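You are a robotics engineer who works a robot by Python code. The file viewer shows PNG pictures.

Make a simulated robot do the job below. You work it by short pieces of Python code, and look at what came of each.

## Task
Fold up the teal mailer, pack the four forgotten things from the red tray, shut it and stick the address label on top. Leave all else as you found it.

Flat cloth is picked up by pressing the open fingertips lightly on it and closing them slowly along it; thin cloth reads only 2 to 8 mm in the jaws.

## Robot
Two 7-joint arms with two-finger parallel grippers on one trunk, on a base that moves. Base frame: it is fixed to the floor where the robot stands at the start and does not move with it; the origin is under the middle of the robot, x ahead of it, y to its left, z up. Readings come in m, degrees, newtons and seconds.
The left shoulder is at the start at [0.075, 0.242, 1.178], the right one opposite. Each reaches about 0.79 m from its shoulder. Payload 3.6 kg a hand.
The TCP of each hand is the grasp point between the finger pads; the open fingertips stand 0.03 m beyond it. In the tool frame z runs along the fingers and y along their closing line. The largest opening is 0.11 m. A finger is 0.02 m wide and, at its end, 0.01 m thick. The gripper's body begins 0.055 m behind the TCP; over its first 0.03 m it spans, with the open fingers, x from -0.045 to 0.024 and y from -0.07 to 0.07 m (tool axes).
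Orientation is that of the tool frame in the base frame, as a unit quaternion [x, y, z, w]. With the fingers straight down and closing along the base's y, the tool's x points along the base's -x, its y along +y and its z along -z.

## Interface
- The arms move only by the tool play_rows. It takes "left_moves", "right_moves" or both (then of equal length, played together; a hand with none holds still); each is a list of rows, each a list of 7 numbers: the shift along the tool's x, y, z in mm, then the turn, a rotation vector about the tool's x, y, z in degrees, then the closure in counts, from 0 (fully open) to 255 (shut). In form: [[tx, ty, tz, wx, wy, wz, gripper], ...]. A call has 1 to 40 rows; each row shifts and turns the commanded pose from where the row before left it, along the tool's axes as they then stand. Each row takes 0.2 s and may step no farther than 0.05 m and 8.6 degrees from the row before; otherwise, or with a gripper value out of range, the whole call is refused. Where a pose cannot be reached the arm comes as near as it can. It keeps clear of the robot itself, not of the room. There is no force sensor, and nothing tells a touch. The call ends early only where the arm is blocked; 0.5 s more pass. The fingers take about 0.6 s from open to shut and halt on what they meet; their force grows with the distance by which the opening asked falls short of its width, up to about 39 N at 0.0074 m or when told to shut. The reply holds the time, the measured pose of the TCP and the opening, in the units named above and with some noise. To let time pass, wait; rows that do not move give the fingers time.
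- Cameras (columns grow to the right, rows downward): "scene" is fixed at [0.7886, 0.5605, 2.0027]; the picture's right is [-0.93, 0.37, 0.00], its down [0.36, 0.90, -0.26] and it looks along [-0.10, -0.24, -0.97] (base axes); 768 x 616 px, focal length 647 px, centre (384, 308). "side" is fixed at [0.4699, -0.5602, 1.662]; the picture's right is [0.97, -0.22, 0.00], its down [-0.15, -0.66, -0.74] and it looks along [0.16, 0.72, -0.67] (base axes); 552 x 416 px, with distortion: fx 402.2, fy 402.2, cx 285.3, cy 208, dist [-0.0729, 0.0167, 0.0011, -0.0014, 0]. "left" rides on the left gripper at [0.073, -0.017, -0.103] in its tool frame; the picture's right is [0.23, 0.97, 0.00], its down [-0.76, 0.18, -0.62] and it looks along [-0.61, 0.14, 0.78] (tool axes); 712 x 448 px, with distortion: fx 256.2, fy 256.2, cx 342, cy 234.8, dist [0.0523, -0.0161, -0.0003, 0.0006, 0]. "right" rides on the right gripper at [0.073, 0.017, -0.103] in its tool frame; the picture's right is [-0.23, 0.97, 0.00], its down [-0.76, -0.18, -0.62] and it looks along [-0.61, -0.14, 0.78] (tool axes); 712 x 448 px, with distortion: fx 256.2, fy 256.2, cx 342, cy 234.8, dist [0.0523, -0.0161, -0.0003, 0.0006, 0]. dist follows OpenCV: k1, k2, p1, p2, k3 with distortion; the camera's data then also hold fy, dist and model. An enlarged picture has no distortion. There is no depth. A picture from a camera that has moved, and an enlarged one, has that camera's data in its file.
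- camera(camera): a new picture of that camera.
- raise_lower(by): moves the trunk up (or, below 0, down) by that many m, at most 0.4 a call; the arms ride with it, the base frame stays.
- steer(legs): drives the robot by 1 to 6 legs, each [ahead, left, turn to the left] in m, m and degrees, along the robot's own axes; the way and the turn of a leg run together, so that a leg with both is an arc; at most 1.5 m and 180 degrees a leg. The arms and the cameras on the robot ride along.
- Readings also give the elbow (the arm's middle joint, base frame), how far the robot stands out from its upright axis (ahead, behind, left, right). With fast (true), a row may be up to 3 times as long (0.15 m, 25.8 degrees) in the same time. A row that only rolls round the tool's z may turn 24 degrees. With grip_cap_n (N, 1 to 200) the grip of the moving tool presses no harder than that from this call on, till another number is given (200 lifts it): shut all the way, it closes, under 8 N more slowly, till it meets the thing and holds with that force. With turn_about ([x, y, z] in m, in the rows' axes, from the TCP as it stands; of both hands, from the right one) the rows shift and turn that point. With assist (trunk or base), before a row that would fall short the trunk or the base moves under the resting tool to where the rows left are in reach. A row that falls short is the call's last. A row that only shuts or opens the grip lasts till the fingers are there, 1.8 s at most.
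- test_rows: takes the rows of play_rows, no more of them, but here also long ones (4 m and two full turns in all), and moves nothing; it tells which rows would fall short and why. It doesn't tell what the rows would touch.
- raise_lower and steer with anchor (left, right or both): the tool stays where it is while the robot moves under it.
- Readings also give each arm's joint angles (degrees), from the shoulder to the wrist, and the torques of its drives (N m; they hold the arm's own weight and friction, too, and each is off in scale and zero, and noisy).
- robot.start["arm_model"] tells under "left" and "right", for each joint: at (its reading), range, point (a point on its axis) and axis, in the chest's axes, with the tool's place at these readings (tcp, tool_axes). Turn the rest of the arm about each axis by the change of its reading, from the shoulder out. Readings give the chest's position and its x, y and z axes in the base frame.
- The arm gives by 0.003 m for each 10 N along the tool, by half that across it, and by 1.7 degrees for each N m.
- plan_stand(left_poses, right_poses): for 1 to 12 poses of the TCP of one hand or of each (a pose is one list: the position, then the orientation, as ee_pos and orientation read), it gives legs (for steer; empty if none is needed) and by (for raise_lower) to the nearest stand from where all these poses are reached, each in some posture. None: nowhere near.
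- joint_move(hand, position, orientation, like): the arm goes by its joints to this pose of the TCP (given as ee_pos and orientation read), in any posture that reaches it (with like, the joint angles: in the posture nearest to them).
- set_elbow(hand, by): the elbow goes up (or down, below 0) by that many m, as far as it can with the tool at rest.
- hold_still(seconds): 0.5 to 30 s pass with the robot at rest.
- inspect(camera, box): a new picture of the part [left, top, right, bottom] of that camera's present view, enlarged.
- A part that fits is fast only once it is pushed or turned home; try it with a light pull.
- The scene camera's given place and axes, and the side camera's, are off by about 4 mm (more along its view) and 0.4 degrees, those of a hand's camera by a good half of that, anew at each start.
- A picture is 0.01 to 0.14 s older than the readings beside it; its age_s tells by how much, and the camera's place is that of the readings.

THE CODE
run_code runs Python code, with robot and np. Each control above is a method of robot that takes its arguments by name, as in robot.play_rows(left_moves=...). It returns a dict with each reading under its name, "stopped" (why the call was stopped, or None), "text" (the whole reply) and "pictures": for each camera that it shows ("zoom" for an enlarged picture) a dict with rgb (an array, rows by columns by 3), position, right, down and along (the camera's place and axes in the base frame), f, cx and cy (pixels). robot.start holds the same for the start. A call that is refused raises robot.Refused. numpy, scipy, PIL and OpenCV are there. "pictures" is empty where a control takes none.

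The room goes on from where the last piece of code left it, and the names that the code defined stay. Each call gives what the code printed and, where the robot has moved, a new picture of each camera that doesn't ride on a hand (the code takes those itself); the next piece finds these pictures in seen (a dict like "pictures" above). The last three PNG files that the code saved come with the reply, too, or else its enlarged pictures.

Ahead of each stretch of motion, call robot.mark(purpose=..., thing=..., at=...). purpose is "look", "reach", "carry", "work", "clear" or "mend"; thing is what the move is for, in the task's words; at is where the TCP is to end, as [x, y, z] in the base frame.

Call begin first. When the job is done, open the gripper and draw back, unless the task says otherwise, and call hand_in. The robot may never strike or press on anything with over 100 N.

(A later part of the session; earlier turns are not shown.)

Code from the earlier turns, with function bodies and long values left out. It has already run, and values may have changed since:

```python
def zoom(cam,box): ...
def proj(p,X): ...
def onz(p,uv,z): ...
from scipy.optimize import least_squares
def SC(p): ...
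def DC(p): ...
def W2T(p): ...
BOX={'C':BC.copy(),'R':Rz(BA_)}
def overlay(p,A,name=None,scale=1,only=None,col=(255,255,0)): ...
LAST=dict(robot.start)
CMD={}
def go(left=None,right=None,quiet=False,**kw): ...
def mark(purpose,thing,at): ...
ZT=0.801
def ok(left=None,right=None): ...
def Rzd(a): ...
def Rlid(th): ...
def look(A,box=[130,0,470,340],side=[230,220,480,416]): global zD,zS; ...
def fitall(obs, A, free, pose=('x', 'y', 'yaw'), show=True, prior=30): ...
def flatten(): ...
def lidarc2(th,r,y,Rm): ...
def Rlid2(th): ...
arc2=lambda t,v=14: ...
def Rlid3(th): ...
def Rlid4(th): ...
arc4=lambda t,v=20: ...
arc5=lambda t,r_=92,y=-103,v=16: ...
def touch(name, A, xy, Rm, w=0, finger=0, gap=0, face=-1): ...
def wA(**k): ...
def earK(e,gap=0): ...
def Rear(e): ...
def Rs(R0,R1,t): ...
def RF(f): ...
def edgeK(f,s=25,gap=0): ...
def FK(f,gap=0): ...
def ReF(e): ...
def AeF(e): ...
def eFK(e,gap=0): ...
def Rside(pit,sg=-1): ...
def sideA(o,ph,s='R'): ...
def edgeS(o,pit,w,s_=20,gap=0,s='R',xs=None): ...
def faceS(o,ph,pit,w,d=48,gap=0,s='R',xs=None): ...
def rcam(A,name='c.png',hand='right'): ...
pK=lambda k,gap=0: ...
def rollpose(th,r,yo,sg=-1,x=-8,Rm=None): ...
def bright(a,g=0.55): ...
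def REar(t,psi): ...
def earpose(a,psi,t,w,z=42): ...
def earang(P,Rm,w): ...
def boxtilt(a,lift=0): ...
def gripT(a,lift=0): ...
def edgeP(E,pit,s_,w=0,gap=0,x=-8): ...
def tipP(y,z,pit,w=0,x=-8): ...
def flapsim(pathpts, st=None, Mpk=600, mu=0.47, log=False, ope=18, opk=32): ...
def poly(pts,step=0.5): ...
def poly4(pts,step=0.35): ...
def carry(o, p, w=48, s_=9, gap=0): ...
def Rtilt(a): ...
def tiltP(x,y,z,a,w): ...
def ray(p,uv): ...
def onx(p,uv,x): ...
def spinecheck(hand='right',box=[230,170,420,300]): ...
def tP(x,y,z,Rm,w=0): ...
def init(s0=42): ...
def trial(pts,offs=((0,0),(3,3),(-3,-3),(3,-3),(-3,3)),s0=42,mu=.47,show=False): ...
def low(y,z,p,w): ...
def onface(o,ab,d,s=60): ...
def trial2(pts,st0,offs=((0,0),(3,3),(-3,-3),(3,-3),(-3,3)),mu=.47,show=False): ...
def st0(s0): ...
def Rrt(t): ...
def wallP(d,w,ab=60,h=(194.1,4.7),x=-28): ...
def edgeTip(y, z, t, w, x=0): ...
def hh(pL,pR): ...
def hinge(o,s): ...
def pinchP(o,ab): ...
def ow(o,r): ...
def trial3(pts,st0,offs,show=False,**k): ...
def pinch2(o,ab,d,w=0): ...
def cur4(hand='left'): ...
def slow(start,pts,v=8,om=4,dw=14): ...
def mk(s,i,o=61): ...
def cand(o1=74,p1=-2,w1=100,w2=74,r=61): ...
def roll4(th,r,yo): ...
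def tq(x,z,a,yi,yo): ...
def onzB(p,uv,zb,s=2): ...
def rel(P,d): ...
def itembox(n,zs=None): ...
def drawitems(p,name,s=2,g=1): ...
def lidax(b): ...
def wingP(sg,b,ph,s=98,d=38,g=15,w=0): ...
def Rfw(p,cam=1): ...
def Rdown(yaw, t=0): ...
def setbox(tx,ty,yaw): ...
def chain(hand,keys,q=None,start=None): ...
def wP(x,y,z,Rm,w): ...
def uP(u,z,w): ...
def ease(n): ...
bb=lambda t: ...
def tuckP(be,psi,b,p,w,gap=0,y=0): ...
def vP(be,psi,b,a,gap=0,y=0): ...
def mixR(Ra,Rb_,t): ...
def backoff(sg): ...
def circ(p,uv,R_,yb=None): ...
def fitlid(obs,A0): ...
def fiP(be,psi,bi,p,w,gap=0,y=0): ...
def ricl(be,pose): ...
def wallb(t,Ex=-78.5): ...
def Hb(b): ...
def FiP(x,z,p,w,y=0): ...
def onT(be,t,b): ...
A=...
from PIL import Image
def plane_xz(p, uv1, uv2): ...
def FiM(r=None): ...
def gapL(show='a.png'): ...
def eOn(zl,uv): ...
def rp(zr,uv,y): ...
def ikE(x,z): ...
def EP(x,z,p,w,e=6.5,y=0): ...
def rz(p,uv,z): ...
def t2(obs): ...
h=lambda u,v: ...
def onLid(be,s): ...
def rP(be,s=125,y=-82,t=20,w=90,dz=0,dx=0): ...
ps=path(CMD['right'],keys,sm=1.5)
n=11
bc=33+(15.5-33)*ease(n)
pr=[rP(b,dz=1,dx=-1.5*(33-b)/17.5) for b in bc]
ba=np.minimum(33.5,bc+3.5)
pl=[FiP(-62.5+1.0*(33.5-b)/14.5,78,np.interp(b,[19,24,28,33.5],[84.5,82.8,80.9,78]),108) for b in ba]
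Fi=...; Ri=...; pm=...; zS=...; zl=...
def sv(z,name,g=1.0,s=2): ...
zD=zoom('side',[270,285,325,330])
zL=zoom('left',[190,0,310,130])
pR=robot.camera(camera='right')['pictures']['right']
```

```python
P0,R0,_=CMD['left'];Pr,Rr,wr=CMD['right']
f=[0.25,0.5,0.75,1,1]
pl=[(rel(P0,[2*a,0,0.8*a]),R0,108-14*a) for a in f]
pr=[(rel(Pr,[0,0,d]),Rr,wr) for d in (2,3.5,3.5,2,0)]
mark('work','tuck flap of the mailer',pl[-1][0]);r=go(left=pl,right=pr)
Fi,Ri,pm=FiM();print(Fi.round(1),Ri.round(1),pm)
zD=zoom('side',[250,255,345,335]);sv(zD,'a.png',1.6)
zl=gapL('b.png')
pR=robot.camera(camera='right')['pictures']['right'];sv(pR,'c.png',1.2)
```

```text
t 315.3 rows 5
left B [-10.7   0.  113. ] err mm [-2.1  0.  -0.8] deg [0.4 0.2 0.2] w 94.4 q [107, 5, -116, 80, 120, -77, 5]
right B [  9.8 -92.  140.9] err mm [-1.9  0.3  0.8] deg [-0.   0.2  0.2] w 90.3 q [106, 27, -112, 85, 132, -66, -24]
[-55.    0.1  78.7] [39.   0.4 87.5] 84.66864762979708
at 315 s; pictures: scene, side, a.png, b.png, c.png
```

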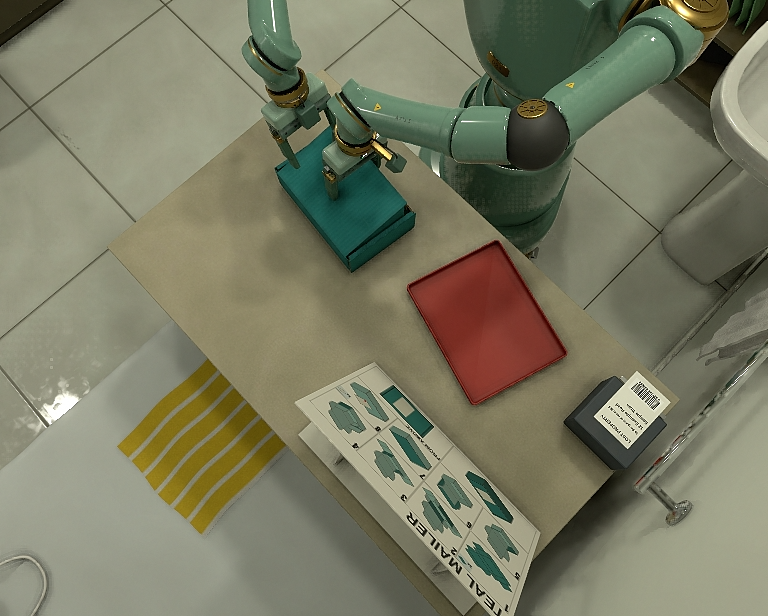

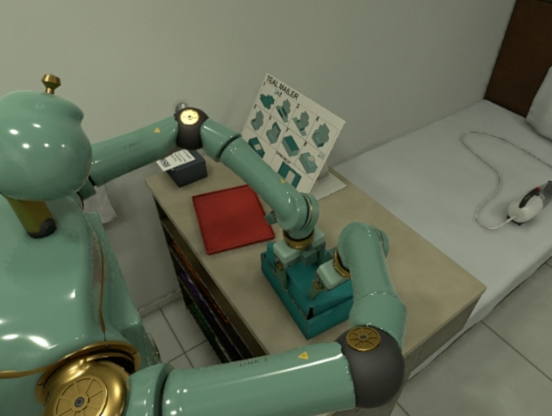

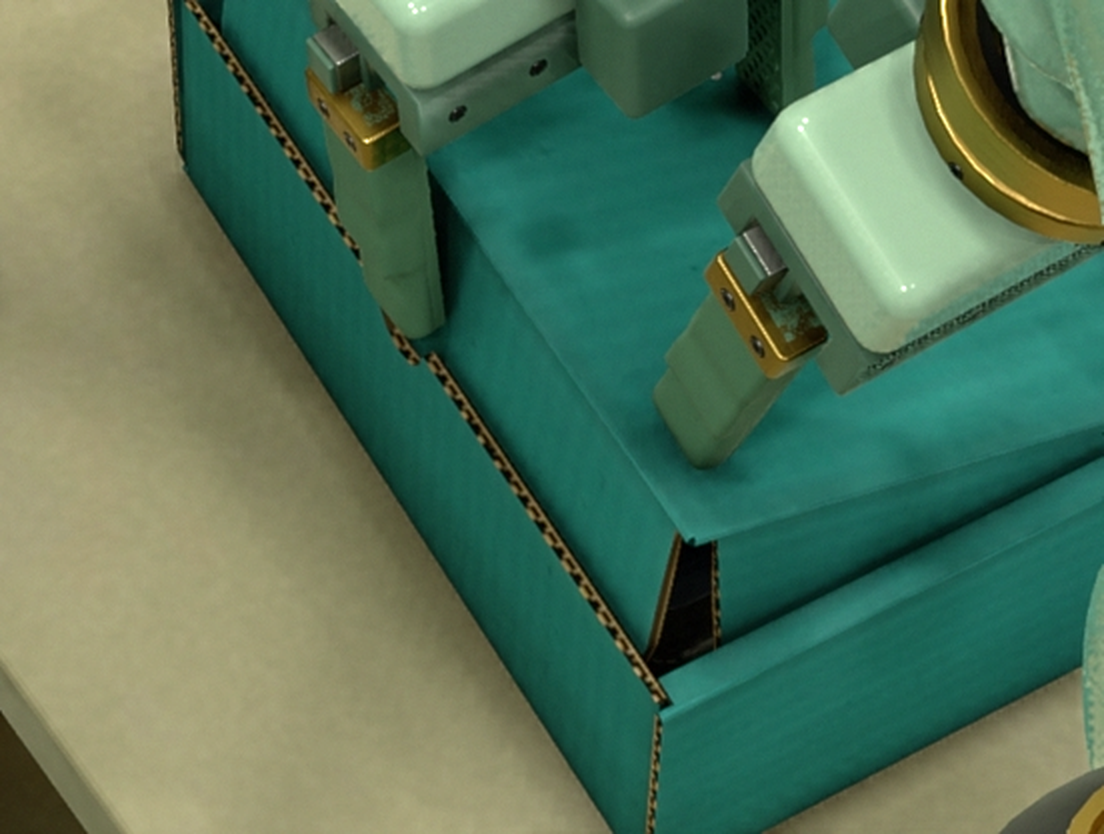

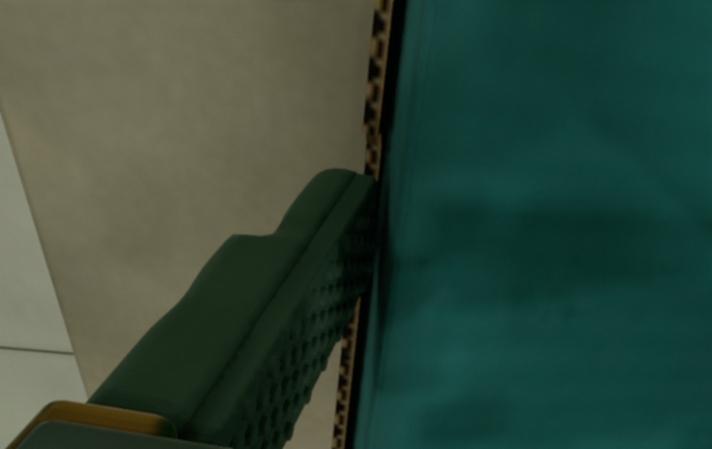

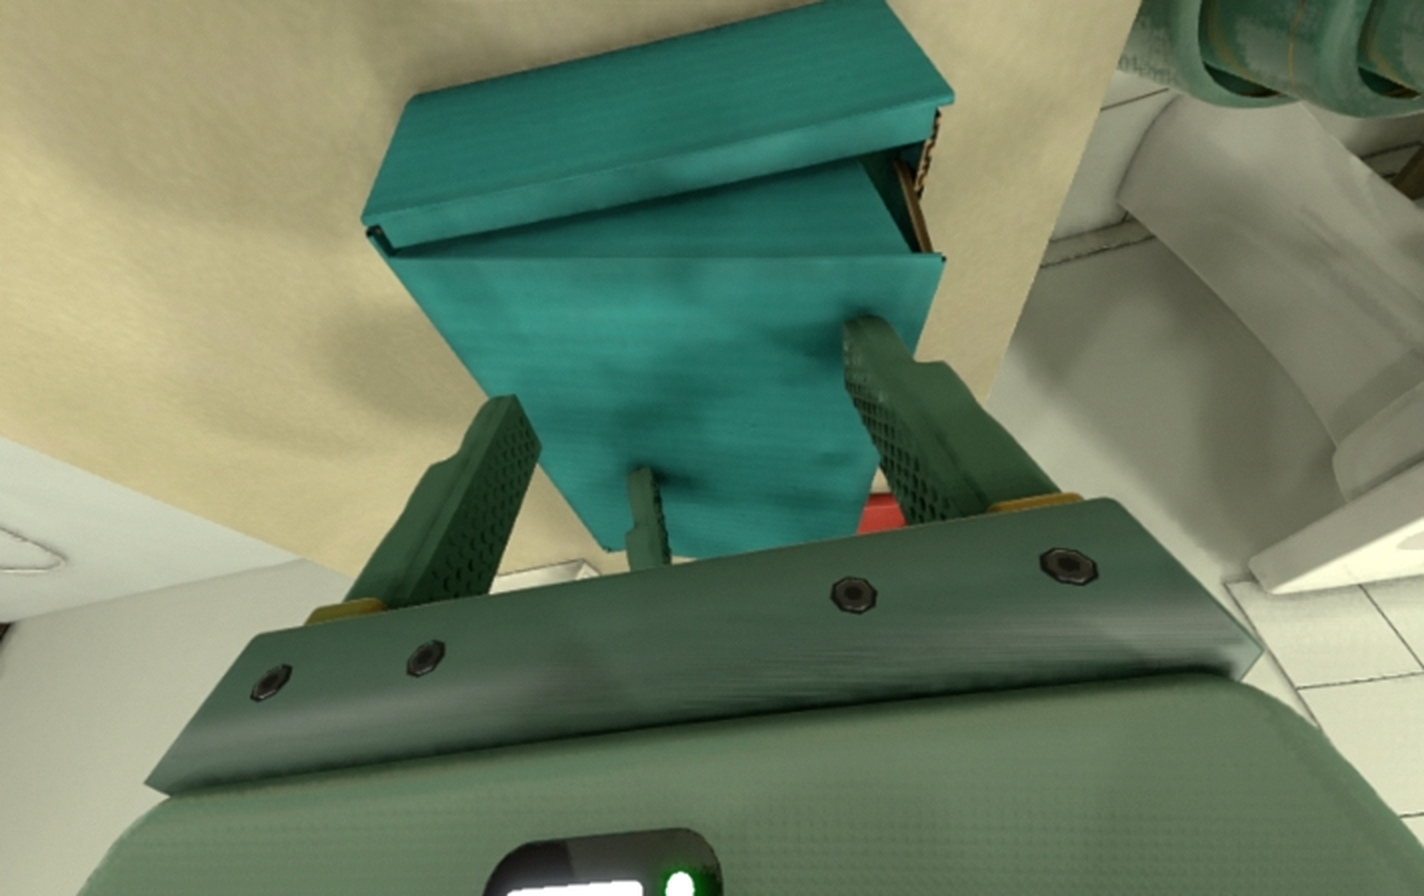

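```python
zS=SC(zoom('scene',[260,100,440,280]));sv(zS,'a.png',1.4)
zB=SC(zoom('scene',[550,350,700,480]));sv(zB,'b.png',1.0)
zC=zoom('side',[265,160,315,202]);sv(zC,'c.png',1.0)
```

```text
at 315 s; pictures: a.png, b.png, c.png
```

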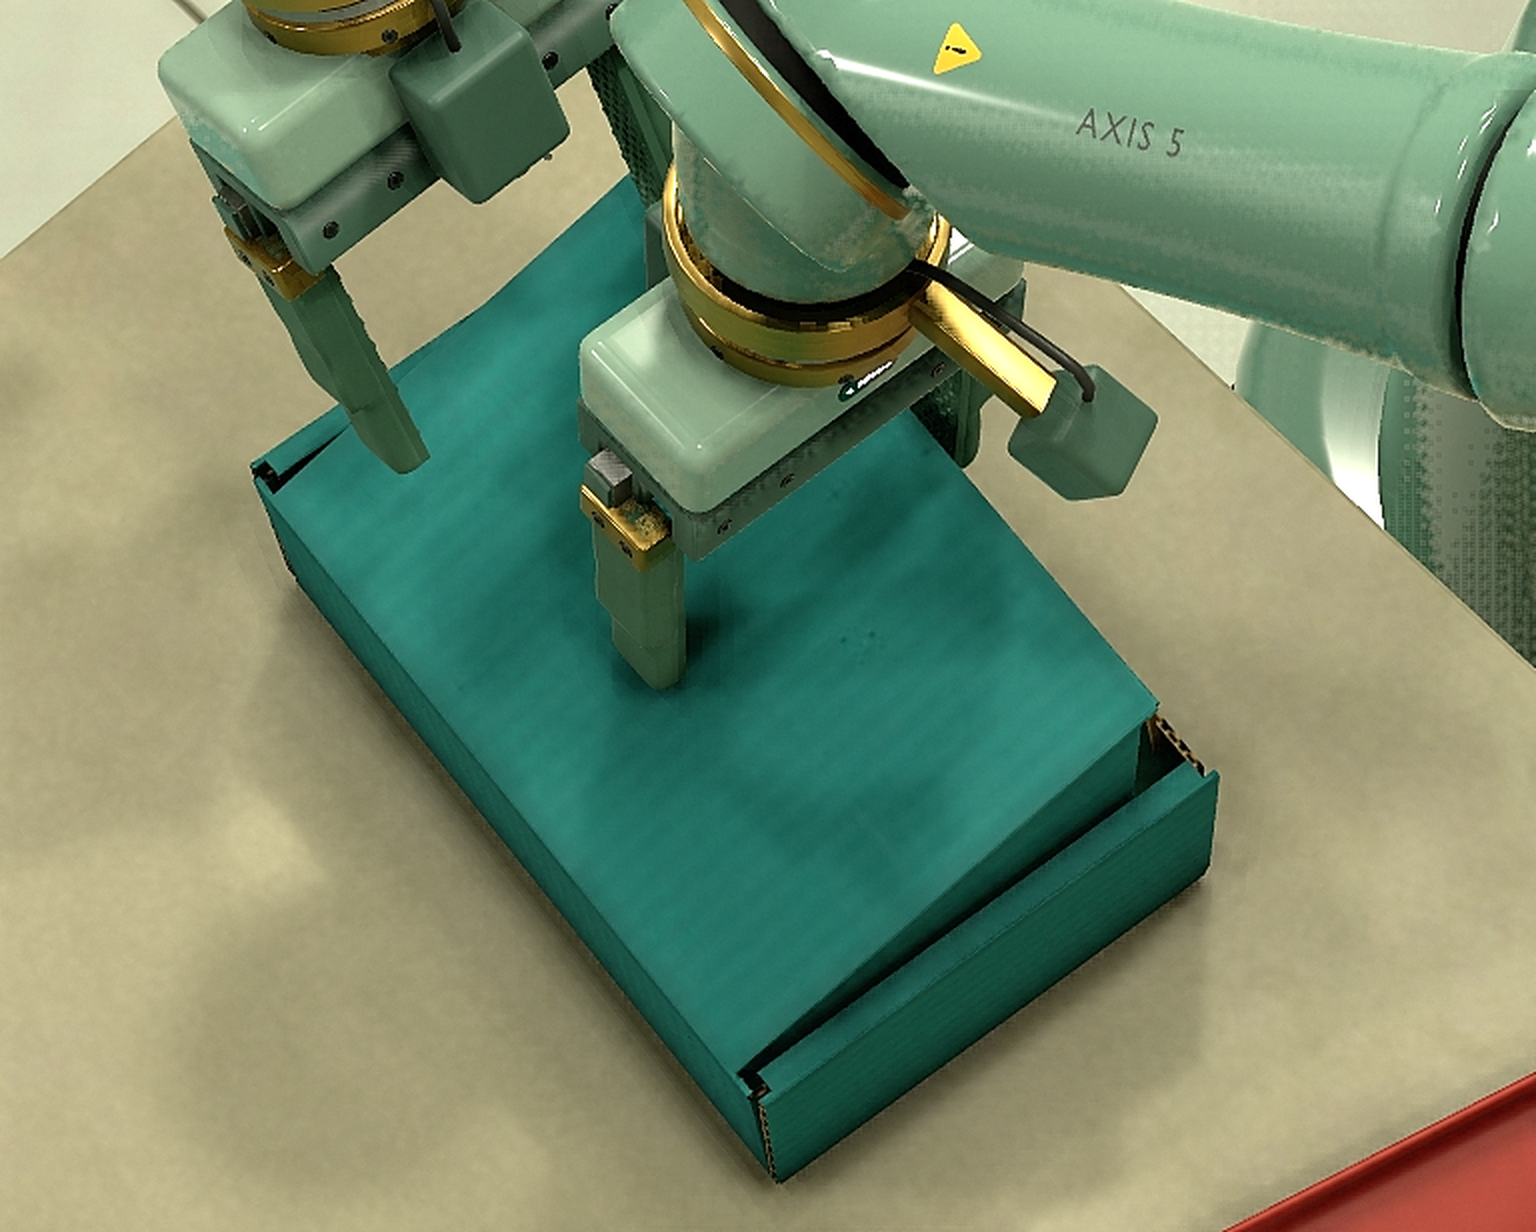

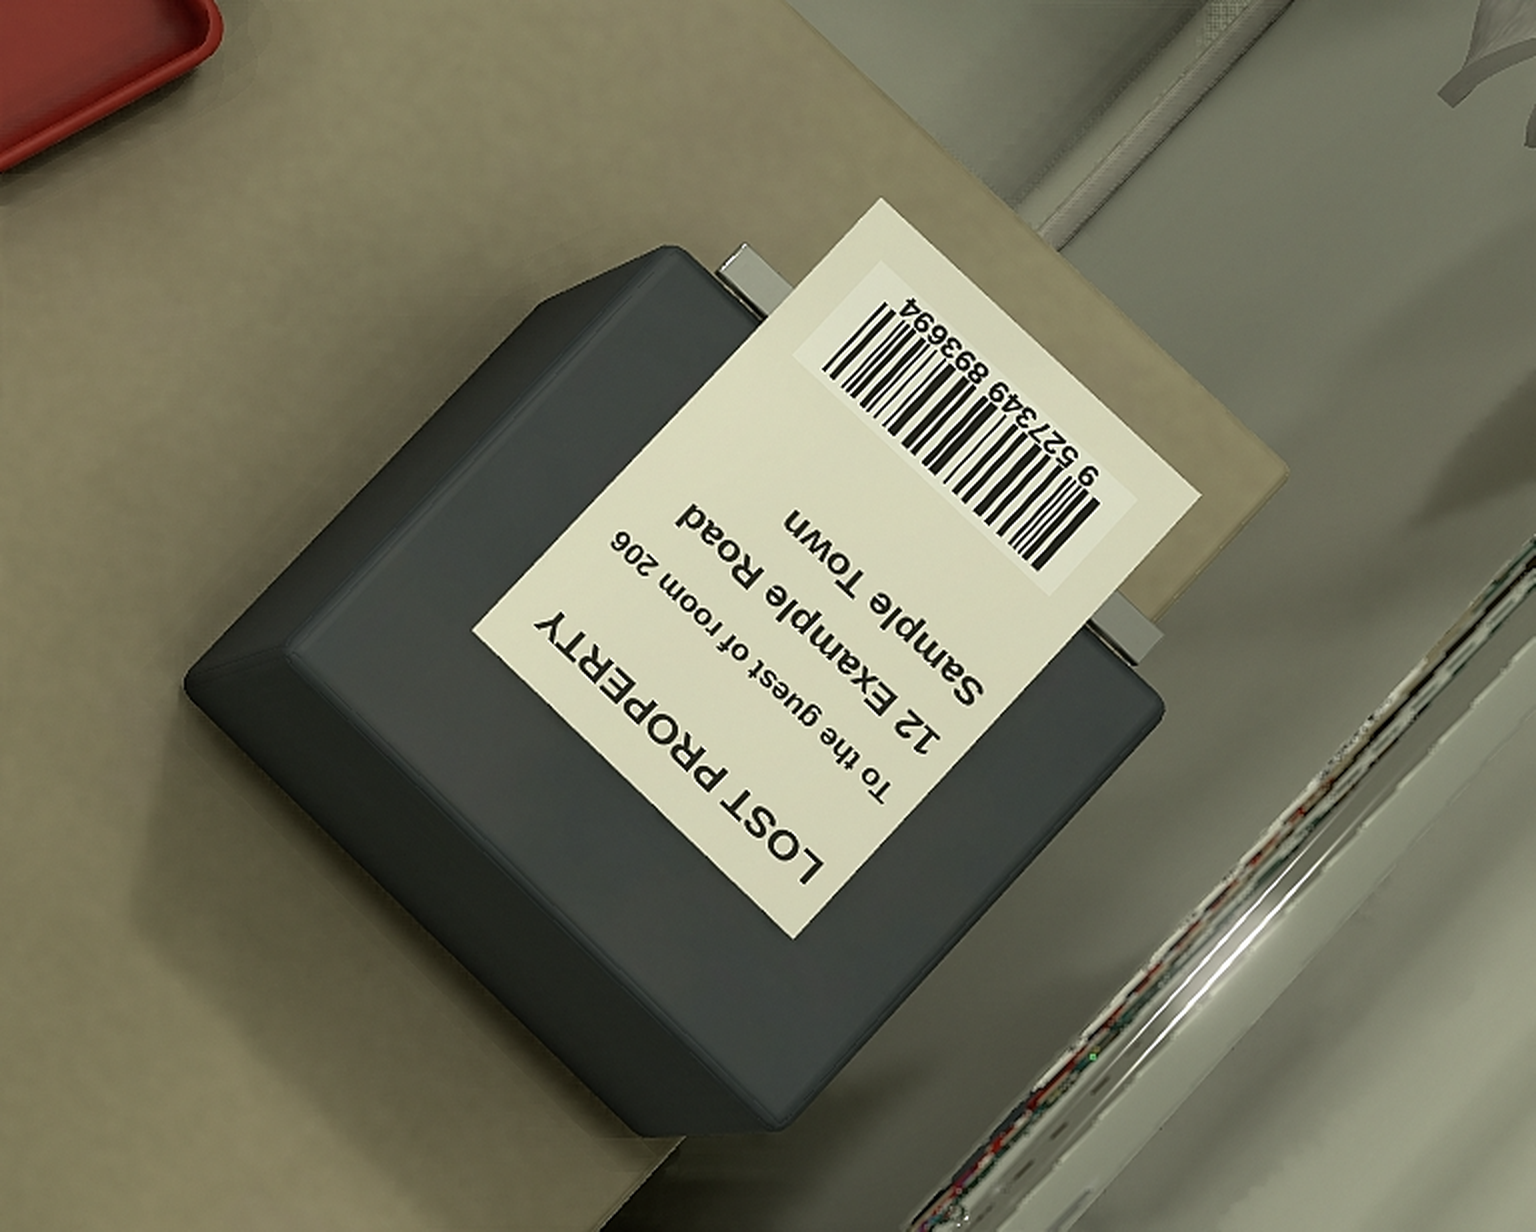

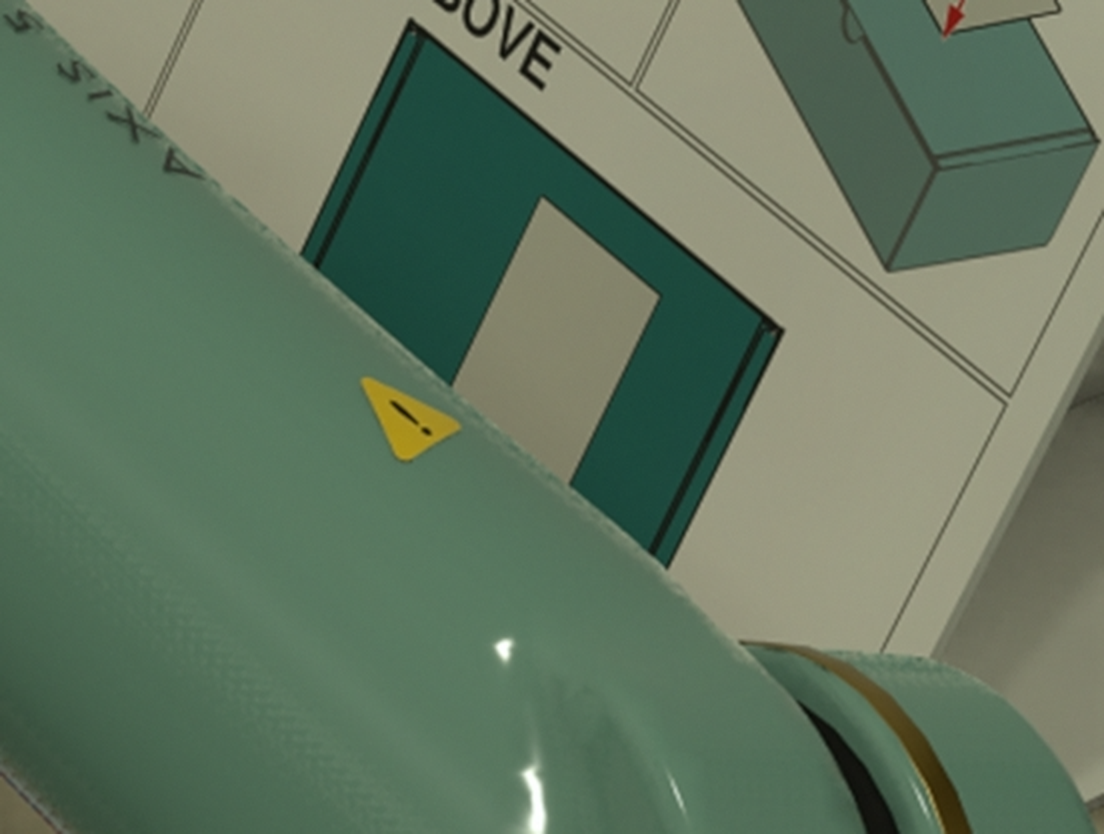

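```python
Hh=lambda u,v:((u+.5)/2-.5,(v+.5)/2-.5)
def fitbox(obs,apply=True):
    C0_,R0_=BOX['C'].copy(),BOX['R'].copy()
    def f(x):
        C=C0_+np.array([x[0],x[1],0])/1000;R=Rzd(x[2])@R0_
        return np.concatenate([proj(p,C+R@np.array(q)/1000)[0]-np.array(uv) for p,q,uv in obs])
    s=least_squares(f,np.zeros(3));print('shift',(R0_.T@np.r_[s.x[:2],0]).round(1),'yaw',s.x[2].round(1),'res',s.fun.round(1))
    if apply:BOX['C']=C0_+np.array([s.x[0],s.x[1],0])/1000;BOX['R']=Rzd(s.x[2])@R0_
BOX_old={k:v.copy() for k,v in BOX.items()}
fitbox([(zS,(-76.5,121.5,72),Hh(1217,773)),(zS,(76.5,121.5,72),Hh(768,1100)),(zS,(76.5,-121.5,72),Hh(253,464)),(zS,(76.5,121.5,0),Hh(781,1182)),(zS,(-76.5,121.5,0),Hh(1209,872))])
print(BOX,W2T(BOX['C']),np.degrees(np.arctan2(BOX['R'][1,0],BOX['R'][0,0])))
A.update(lid=90.5-14,tuck=112)
overlay(zS,A,'a.png',2,only=['lid','F','oL','oR','K'])
zE=DC(zoom('side',[145,140,215,195]));sv(zE,'b.png',1.2)
zD=DC(zoom('side',[240,235,360,350]));overlay(zD,A,'c.png',2,only=['lid','F','oR'])
```

```text
shift [16.8 -1.7  0. ] yaw -3.2 res [-0.3  1.   2.2  1.2 -3.3 -4.5  2.8  1.3 -1.4  0.8]
{'C': array([0.6718, 0.0371, 0.803 ]), 'R': array([[ 0.9594, -0.282 ,  0.    ],
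       [ 0.282 ,  0.9594,  0.    ],
       [ 0.    ,  0.    ,  1.    ]])} [0.1797 0.2666 0.803 ] 16.379353220792133
at 315 s; pictures: a.png, b.png, c.png
```

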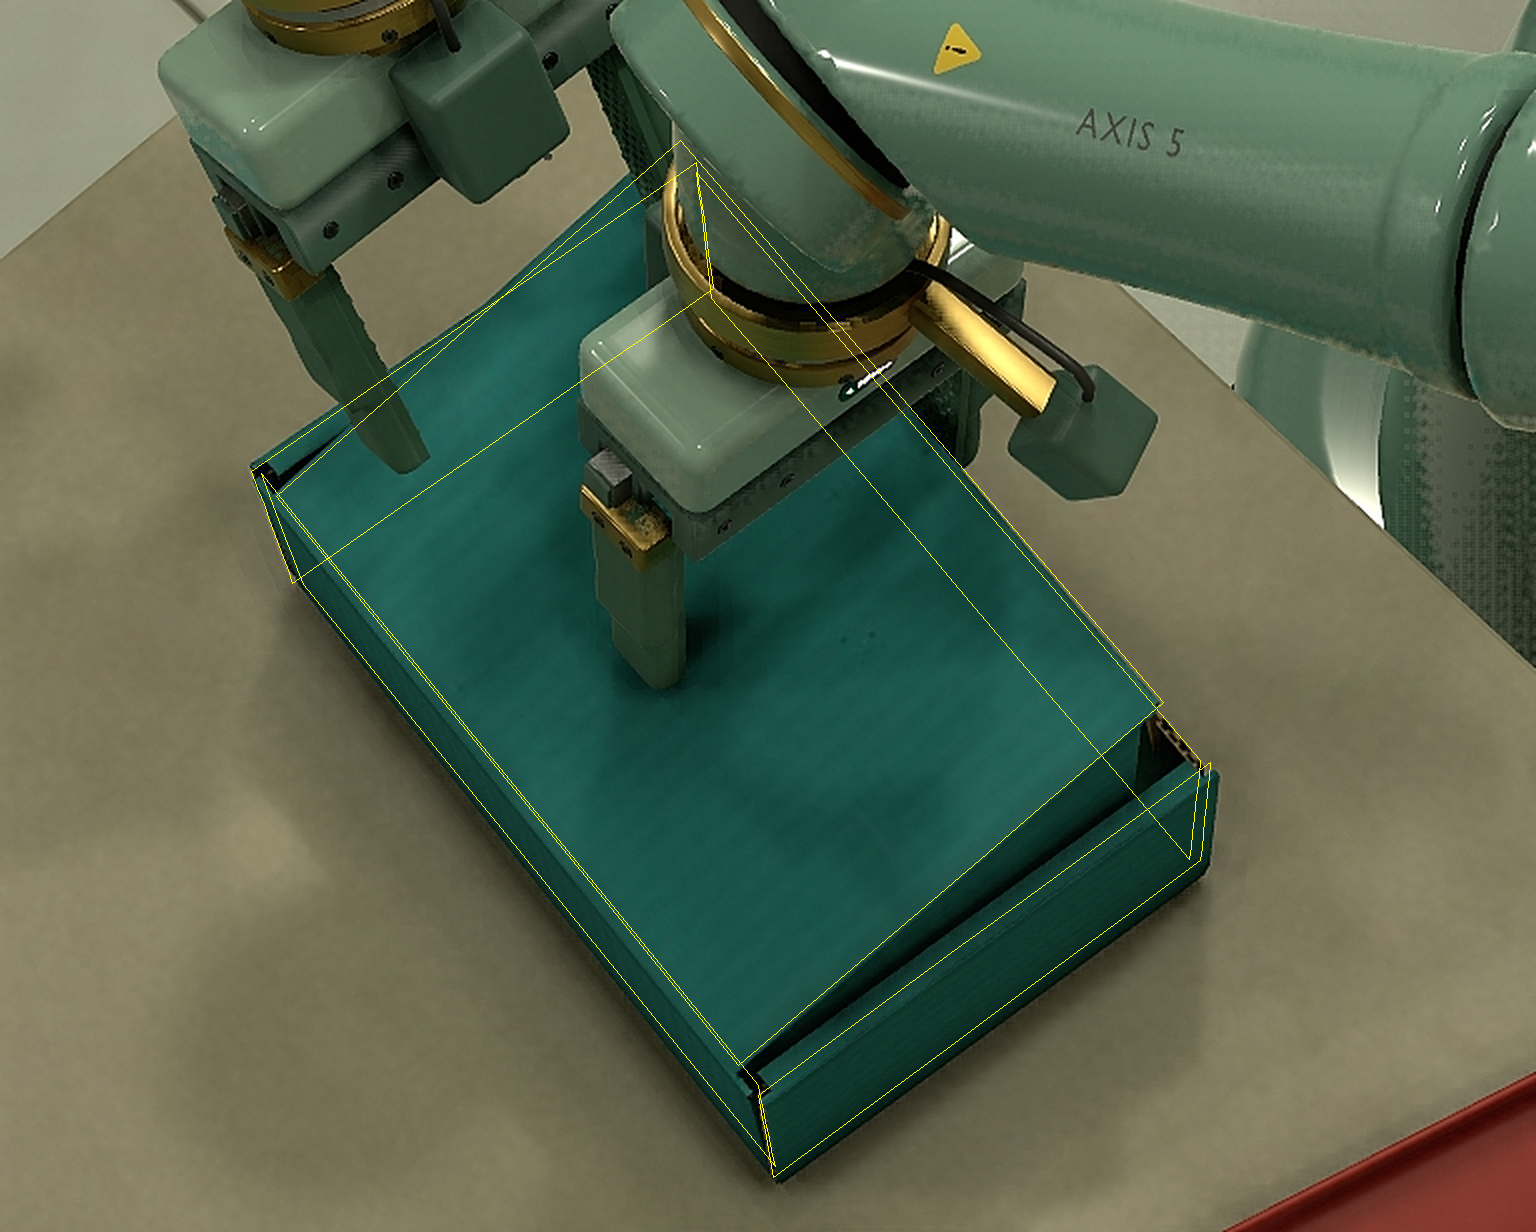

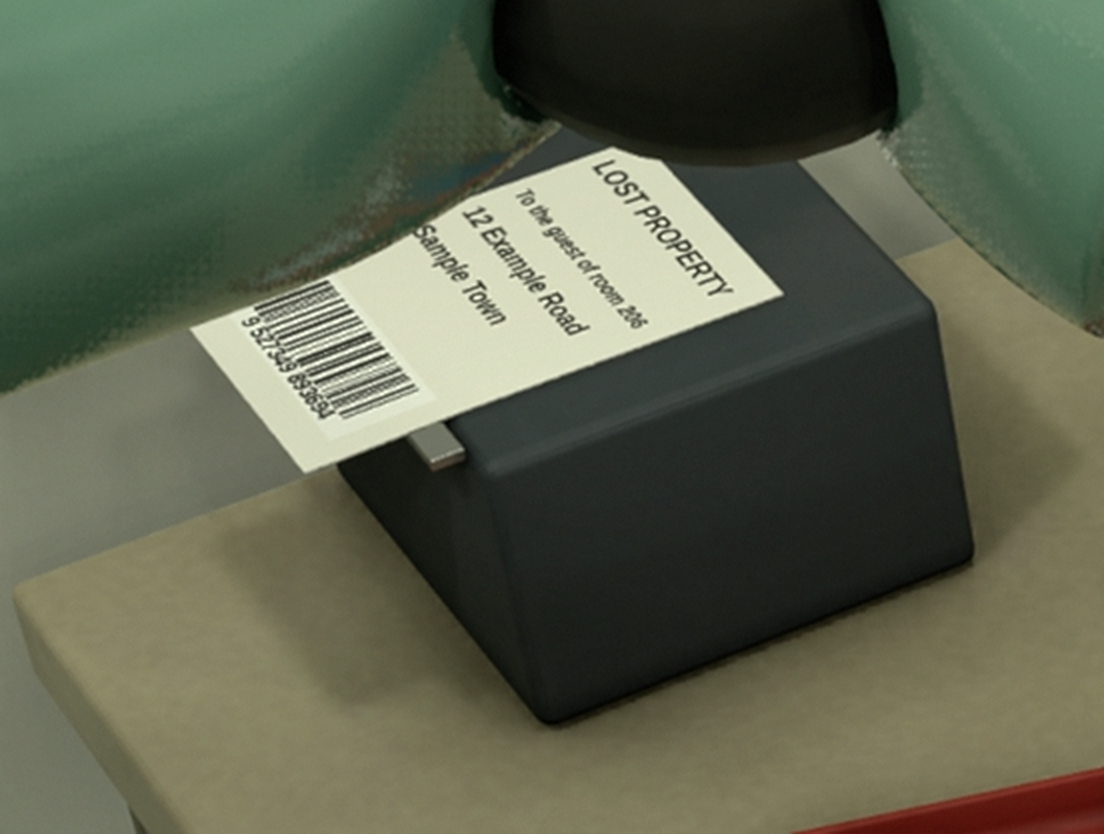

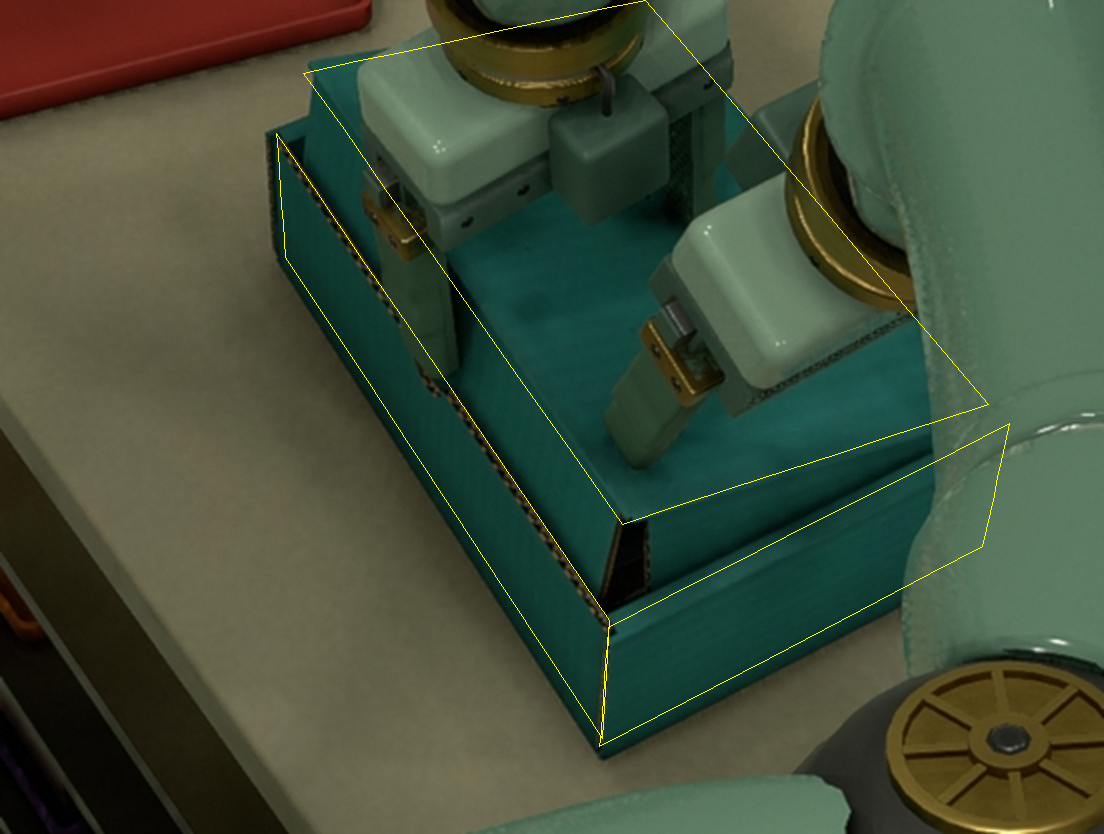

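```python
def t3(*obs):
    M=np.zeros((3,3));b=np.zeros(3);rs=[]
    for p,uv in obs:
        o,d=ray(p,uv);d=d/np.linalg.norm(d);Q=np.eye(3)-np.outer(d,d);M+=Q;b+=Q@o;rs.append((Q,o))
    X=np.linalg.solve(M,b);return X,[round(float(np.linalg.norm(Q@(X-o))*1000),1) for Q,o in rs]
LA=t3((zB,Hh(881,198)),(zE,Hh(305,472)));LB=t3((zB,Hh(1201,495)),(zE,Hh(190,328)));LD=t3((zB,Hh(472,630)),(zE,Hh(783,293)));bar=t3((zB,Hh(745,242)),(zE,Hh(431,463)))
for n_,q in(('A',LA),('B',LB),('D',LD),('bar',bar)):print(n_,q[0].round(4),q[1],W2T(q[0]))
zl_=np.mean([LA[0][2],LB[0][2],LD[0][2]]);LC=onz(zB,Hh(794,939),zl_);print(LC)
print('width',np.linalg.norm(LA[0]-LB[0]),'len',np.linalg.norm(LA[0]-LD[0]),'yaw',np.degrees(np.arctan2(*(LD[0]-LA[0])[1::-1])),np.degrees(np.arctan2(*(LC-LB[0])[1::-1])))
u=(LD[0]-LA[0]);u[2]=0;u/=np.linalg.norm(u);print('bar front from edge',(bar[0]-LA[0])@u,'printer foot',W2T(onz(zE,Hh(548,724),ZT)),W2T(onz(zE,Hh(973,558),ZT)))
print(LAST['robot x, y, heading'],LAST['chest position'],LAST['left_elbow'],LAST['trunk travel left (down, up)'],LAST['stands out'])
sv(SC(zoom('scene',[480,0,768,420])),'a.png',1.0)
sv(DC(zoom('side',[60,90,260,300])),'b.png',1.2)
```

```text
A [0.3154 0.5517 0.8719] [0.2, 0.2] [0.0457 0.8781 0.8719]
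B [0.2866 0.6222 0.8666] [2.3, 2.3] [0.046  0.9542 0.8666]
D [0.4214 0.595  0.8729] [0.3, 0.3] [0.1603 0.8778 0.8729]
bar [0.3422 0.5497 0.8713] [0.2, 0.2] [0.0698 0.866  0.8713]
[0.3917 0.6661 0.8705]
width 0.07638389738516933 len 0.11456098373441147 yaw 22.23928304965863 22.65710114342764
bar front from edge 0.024113425211899533 printer foot [0.0786 0.8547 0.801 ] [0.1854 0.8543 0.801 ]
[0.1571, -0.1414, 18.6] [0.2053, -0.1239, 1.1816] [0.4425, 0.2161, 1.212] [-0.294, 0.469] [0.605, 0.286, 0.315, 0.436]
at 315 s; pictures: a.png, b.png
```

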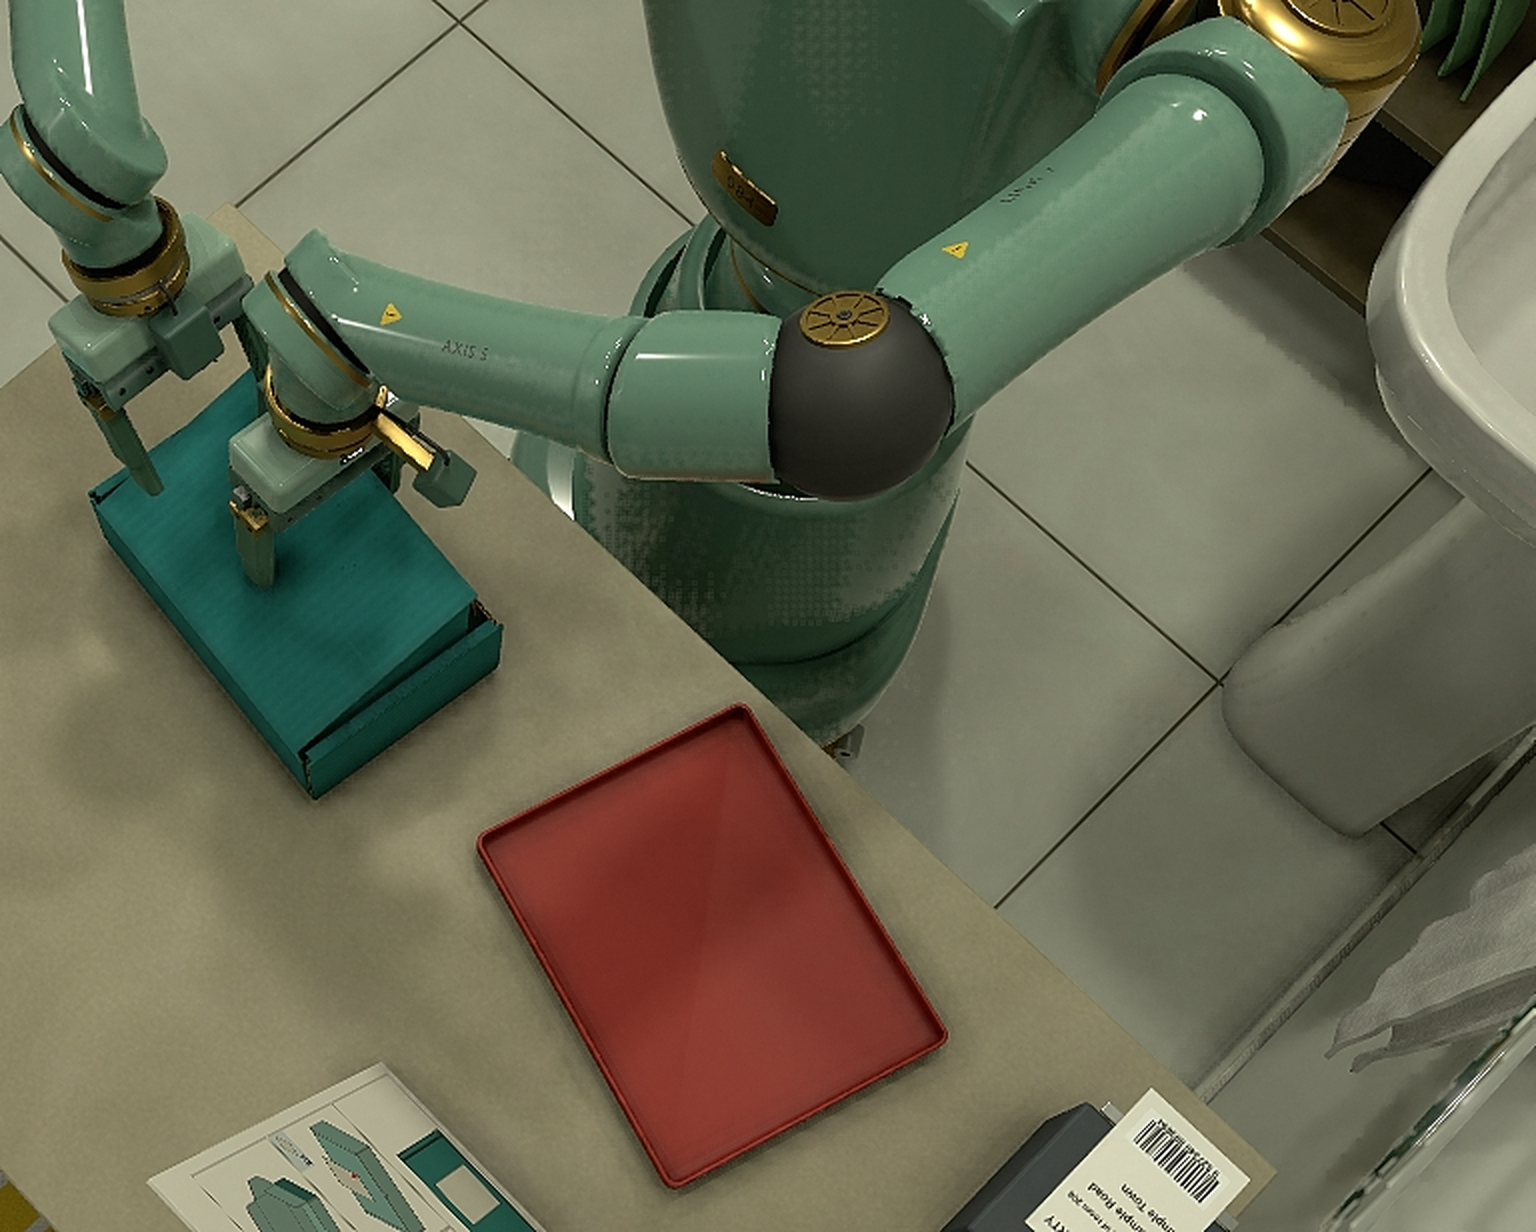

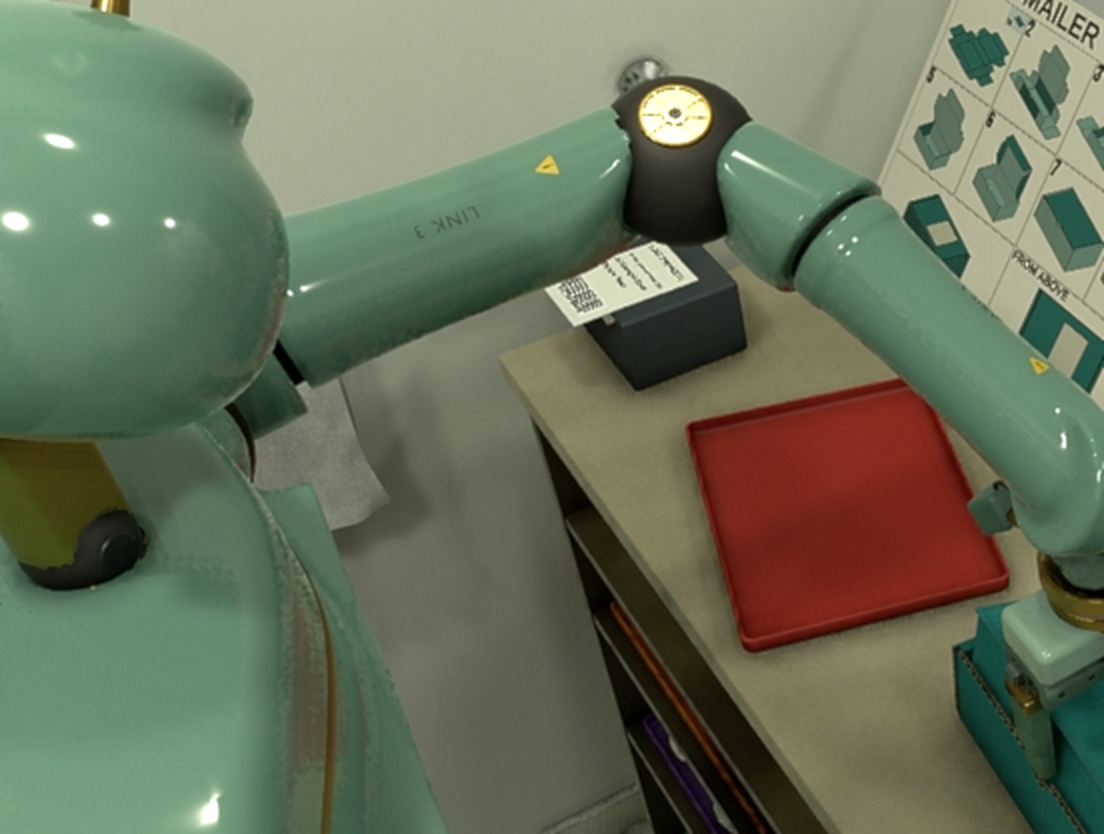

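```python
zs=SC(zoom('scene',[640,250,768,450]));zd=DC(zoom('side',[70,140,190,250]));sv(zs,'a.png',1.1);sv(zd,'b.png',1.3)
zs0=SC(zoom('scene',[480,0,768,420]));zd0=DC(zoom('side',[60,90,260,300]))
for uv in[(1327,1057),(1355,1070)]:
    X,r_=t3((zs0,Hh(*uv)),(zd0,Hh(390,497)));print(uv,W2T(X),r_)
for z in(0.8,0.85,0.9):print(z,[W2T(onz(zs0,Hh(*uv),z)).round(3).tolist() for uv in[(1370,320),(1400,400),(1530,490),(1440,170)]])
print(robot.start['arm_model']['left'].keys());
for j in robot.start['arm_model']['left']['joints'] if 'joints' in robot.start['arm_model']['left'] else []:print(j)
print(robot.start['arm_model']['left'])
```

```text
(1327, 1057) [-0.1289  0.9761  0.6934] [0.8, 0.8]
(1355, 1070) [-0.133   0.9935  0.6849] [6.1, 6.1]
0.8 [[-0.515, 0.639, 0.8], [-0.481, 0.693, 0.8], [-0.49, 0.799, 0.8], [-0.648, 0.597, 0.8]]
0.85 [[-0.474, 0.641, 0.85], [-0.441, 0.694, 0.85], [-0.45, 0.795, 0.85], [-0.601, 0.601, 0.85]]
0.9 [[-0.432, 0.644, 0.9], [-0.4, 0.694, 0.9], [-0.409, 0.791, 0.9], [-0.554, 0.606, 0.9]]
dict_keys(['at', 'range', 'point', 'axis', 'slides', 'tcp', 'tool_axes'])
{'at': [78.31, 83.85, -43.31, 112.25, 163.78, -154.11, 94.76], 'range': [[-66.0, 170.0], [-23.0, 147.0], [-147.0, 147.0], [2.0, 144.0], [-164.0, 164.0], [-164.0, 164.0], [-172.0, 172.0]], 'point': [[0.0194, 0.1736, 0.0002], [0.0194, 0.2417, 0.0002], [0.0292, 0.3347, -0.0018], [0.0759, 0.5497, 0.0102], [0.1536, 0.5348, 0.0658], [0.2935, 0.4477, 0.1716], [0.3019, 0.4477, 0.1172]], 'axis': [[0.0, -1.0, 0.0], [0.2021, 0.0, 0.9794], [-0.1049, -0.9942, 0.0216], [0.5699, -0.0779, -0.818], [-0.7146, 0.4445, -0.5402], [-0.9294, 0.0712, 0.3622], [-0.1531, -0.0001, 0.9882]], 'slides': [False, False, False, False, False, False, False], 'tcp': [0.3226, 0.4477, -0.0162], 'tool_axes': [[-0.9882, -0.0007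, -0.1531], [-0.0007, 1.0, 0.0], [0.1531, 0.0001, -0.9882]]}
at 315 s; pictures: a.png, b.png
```

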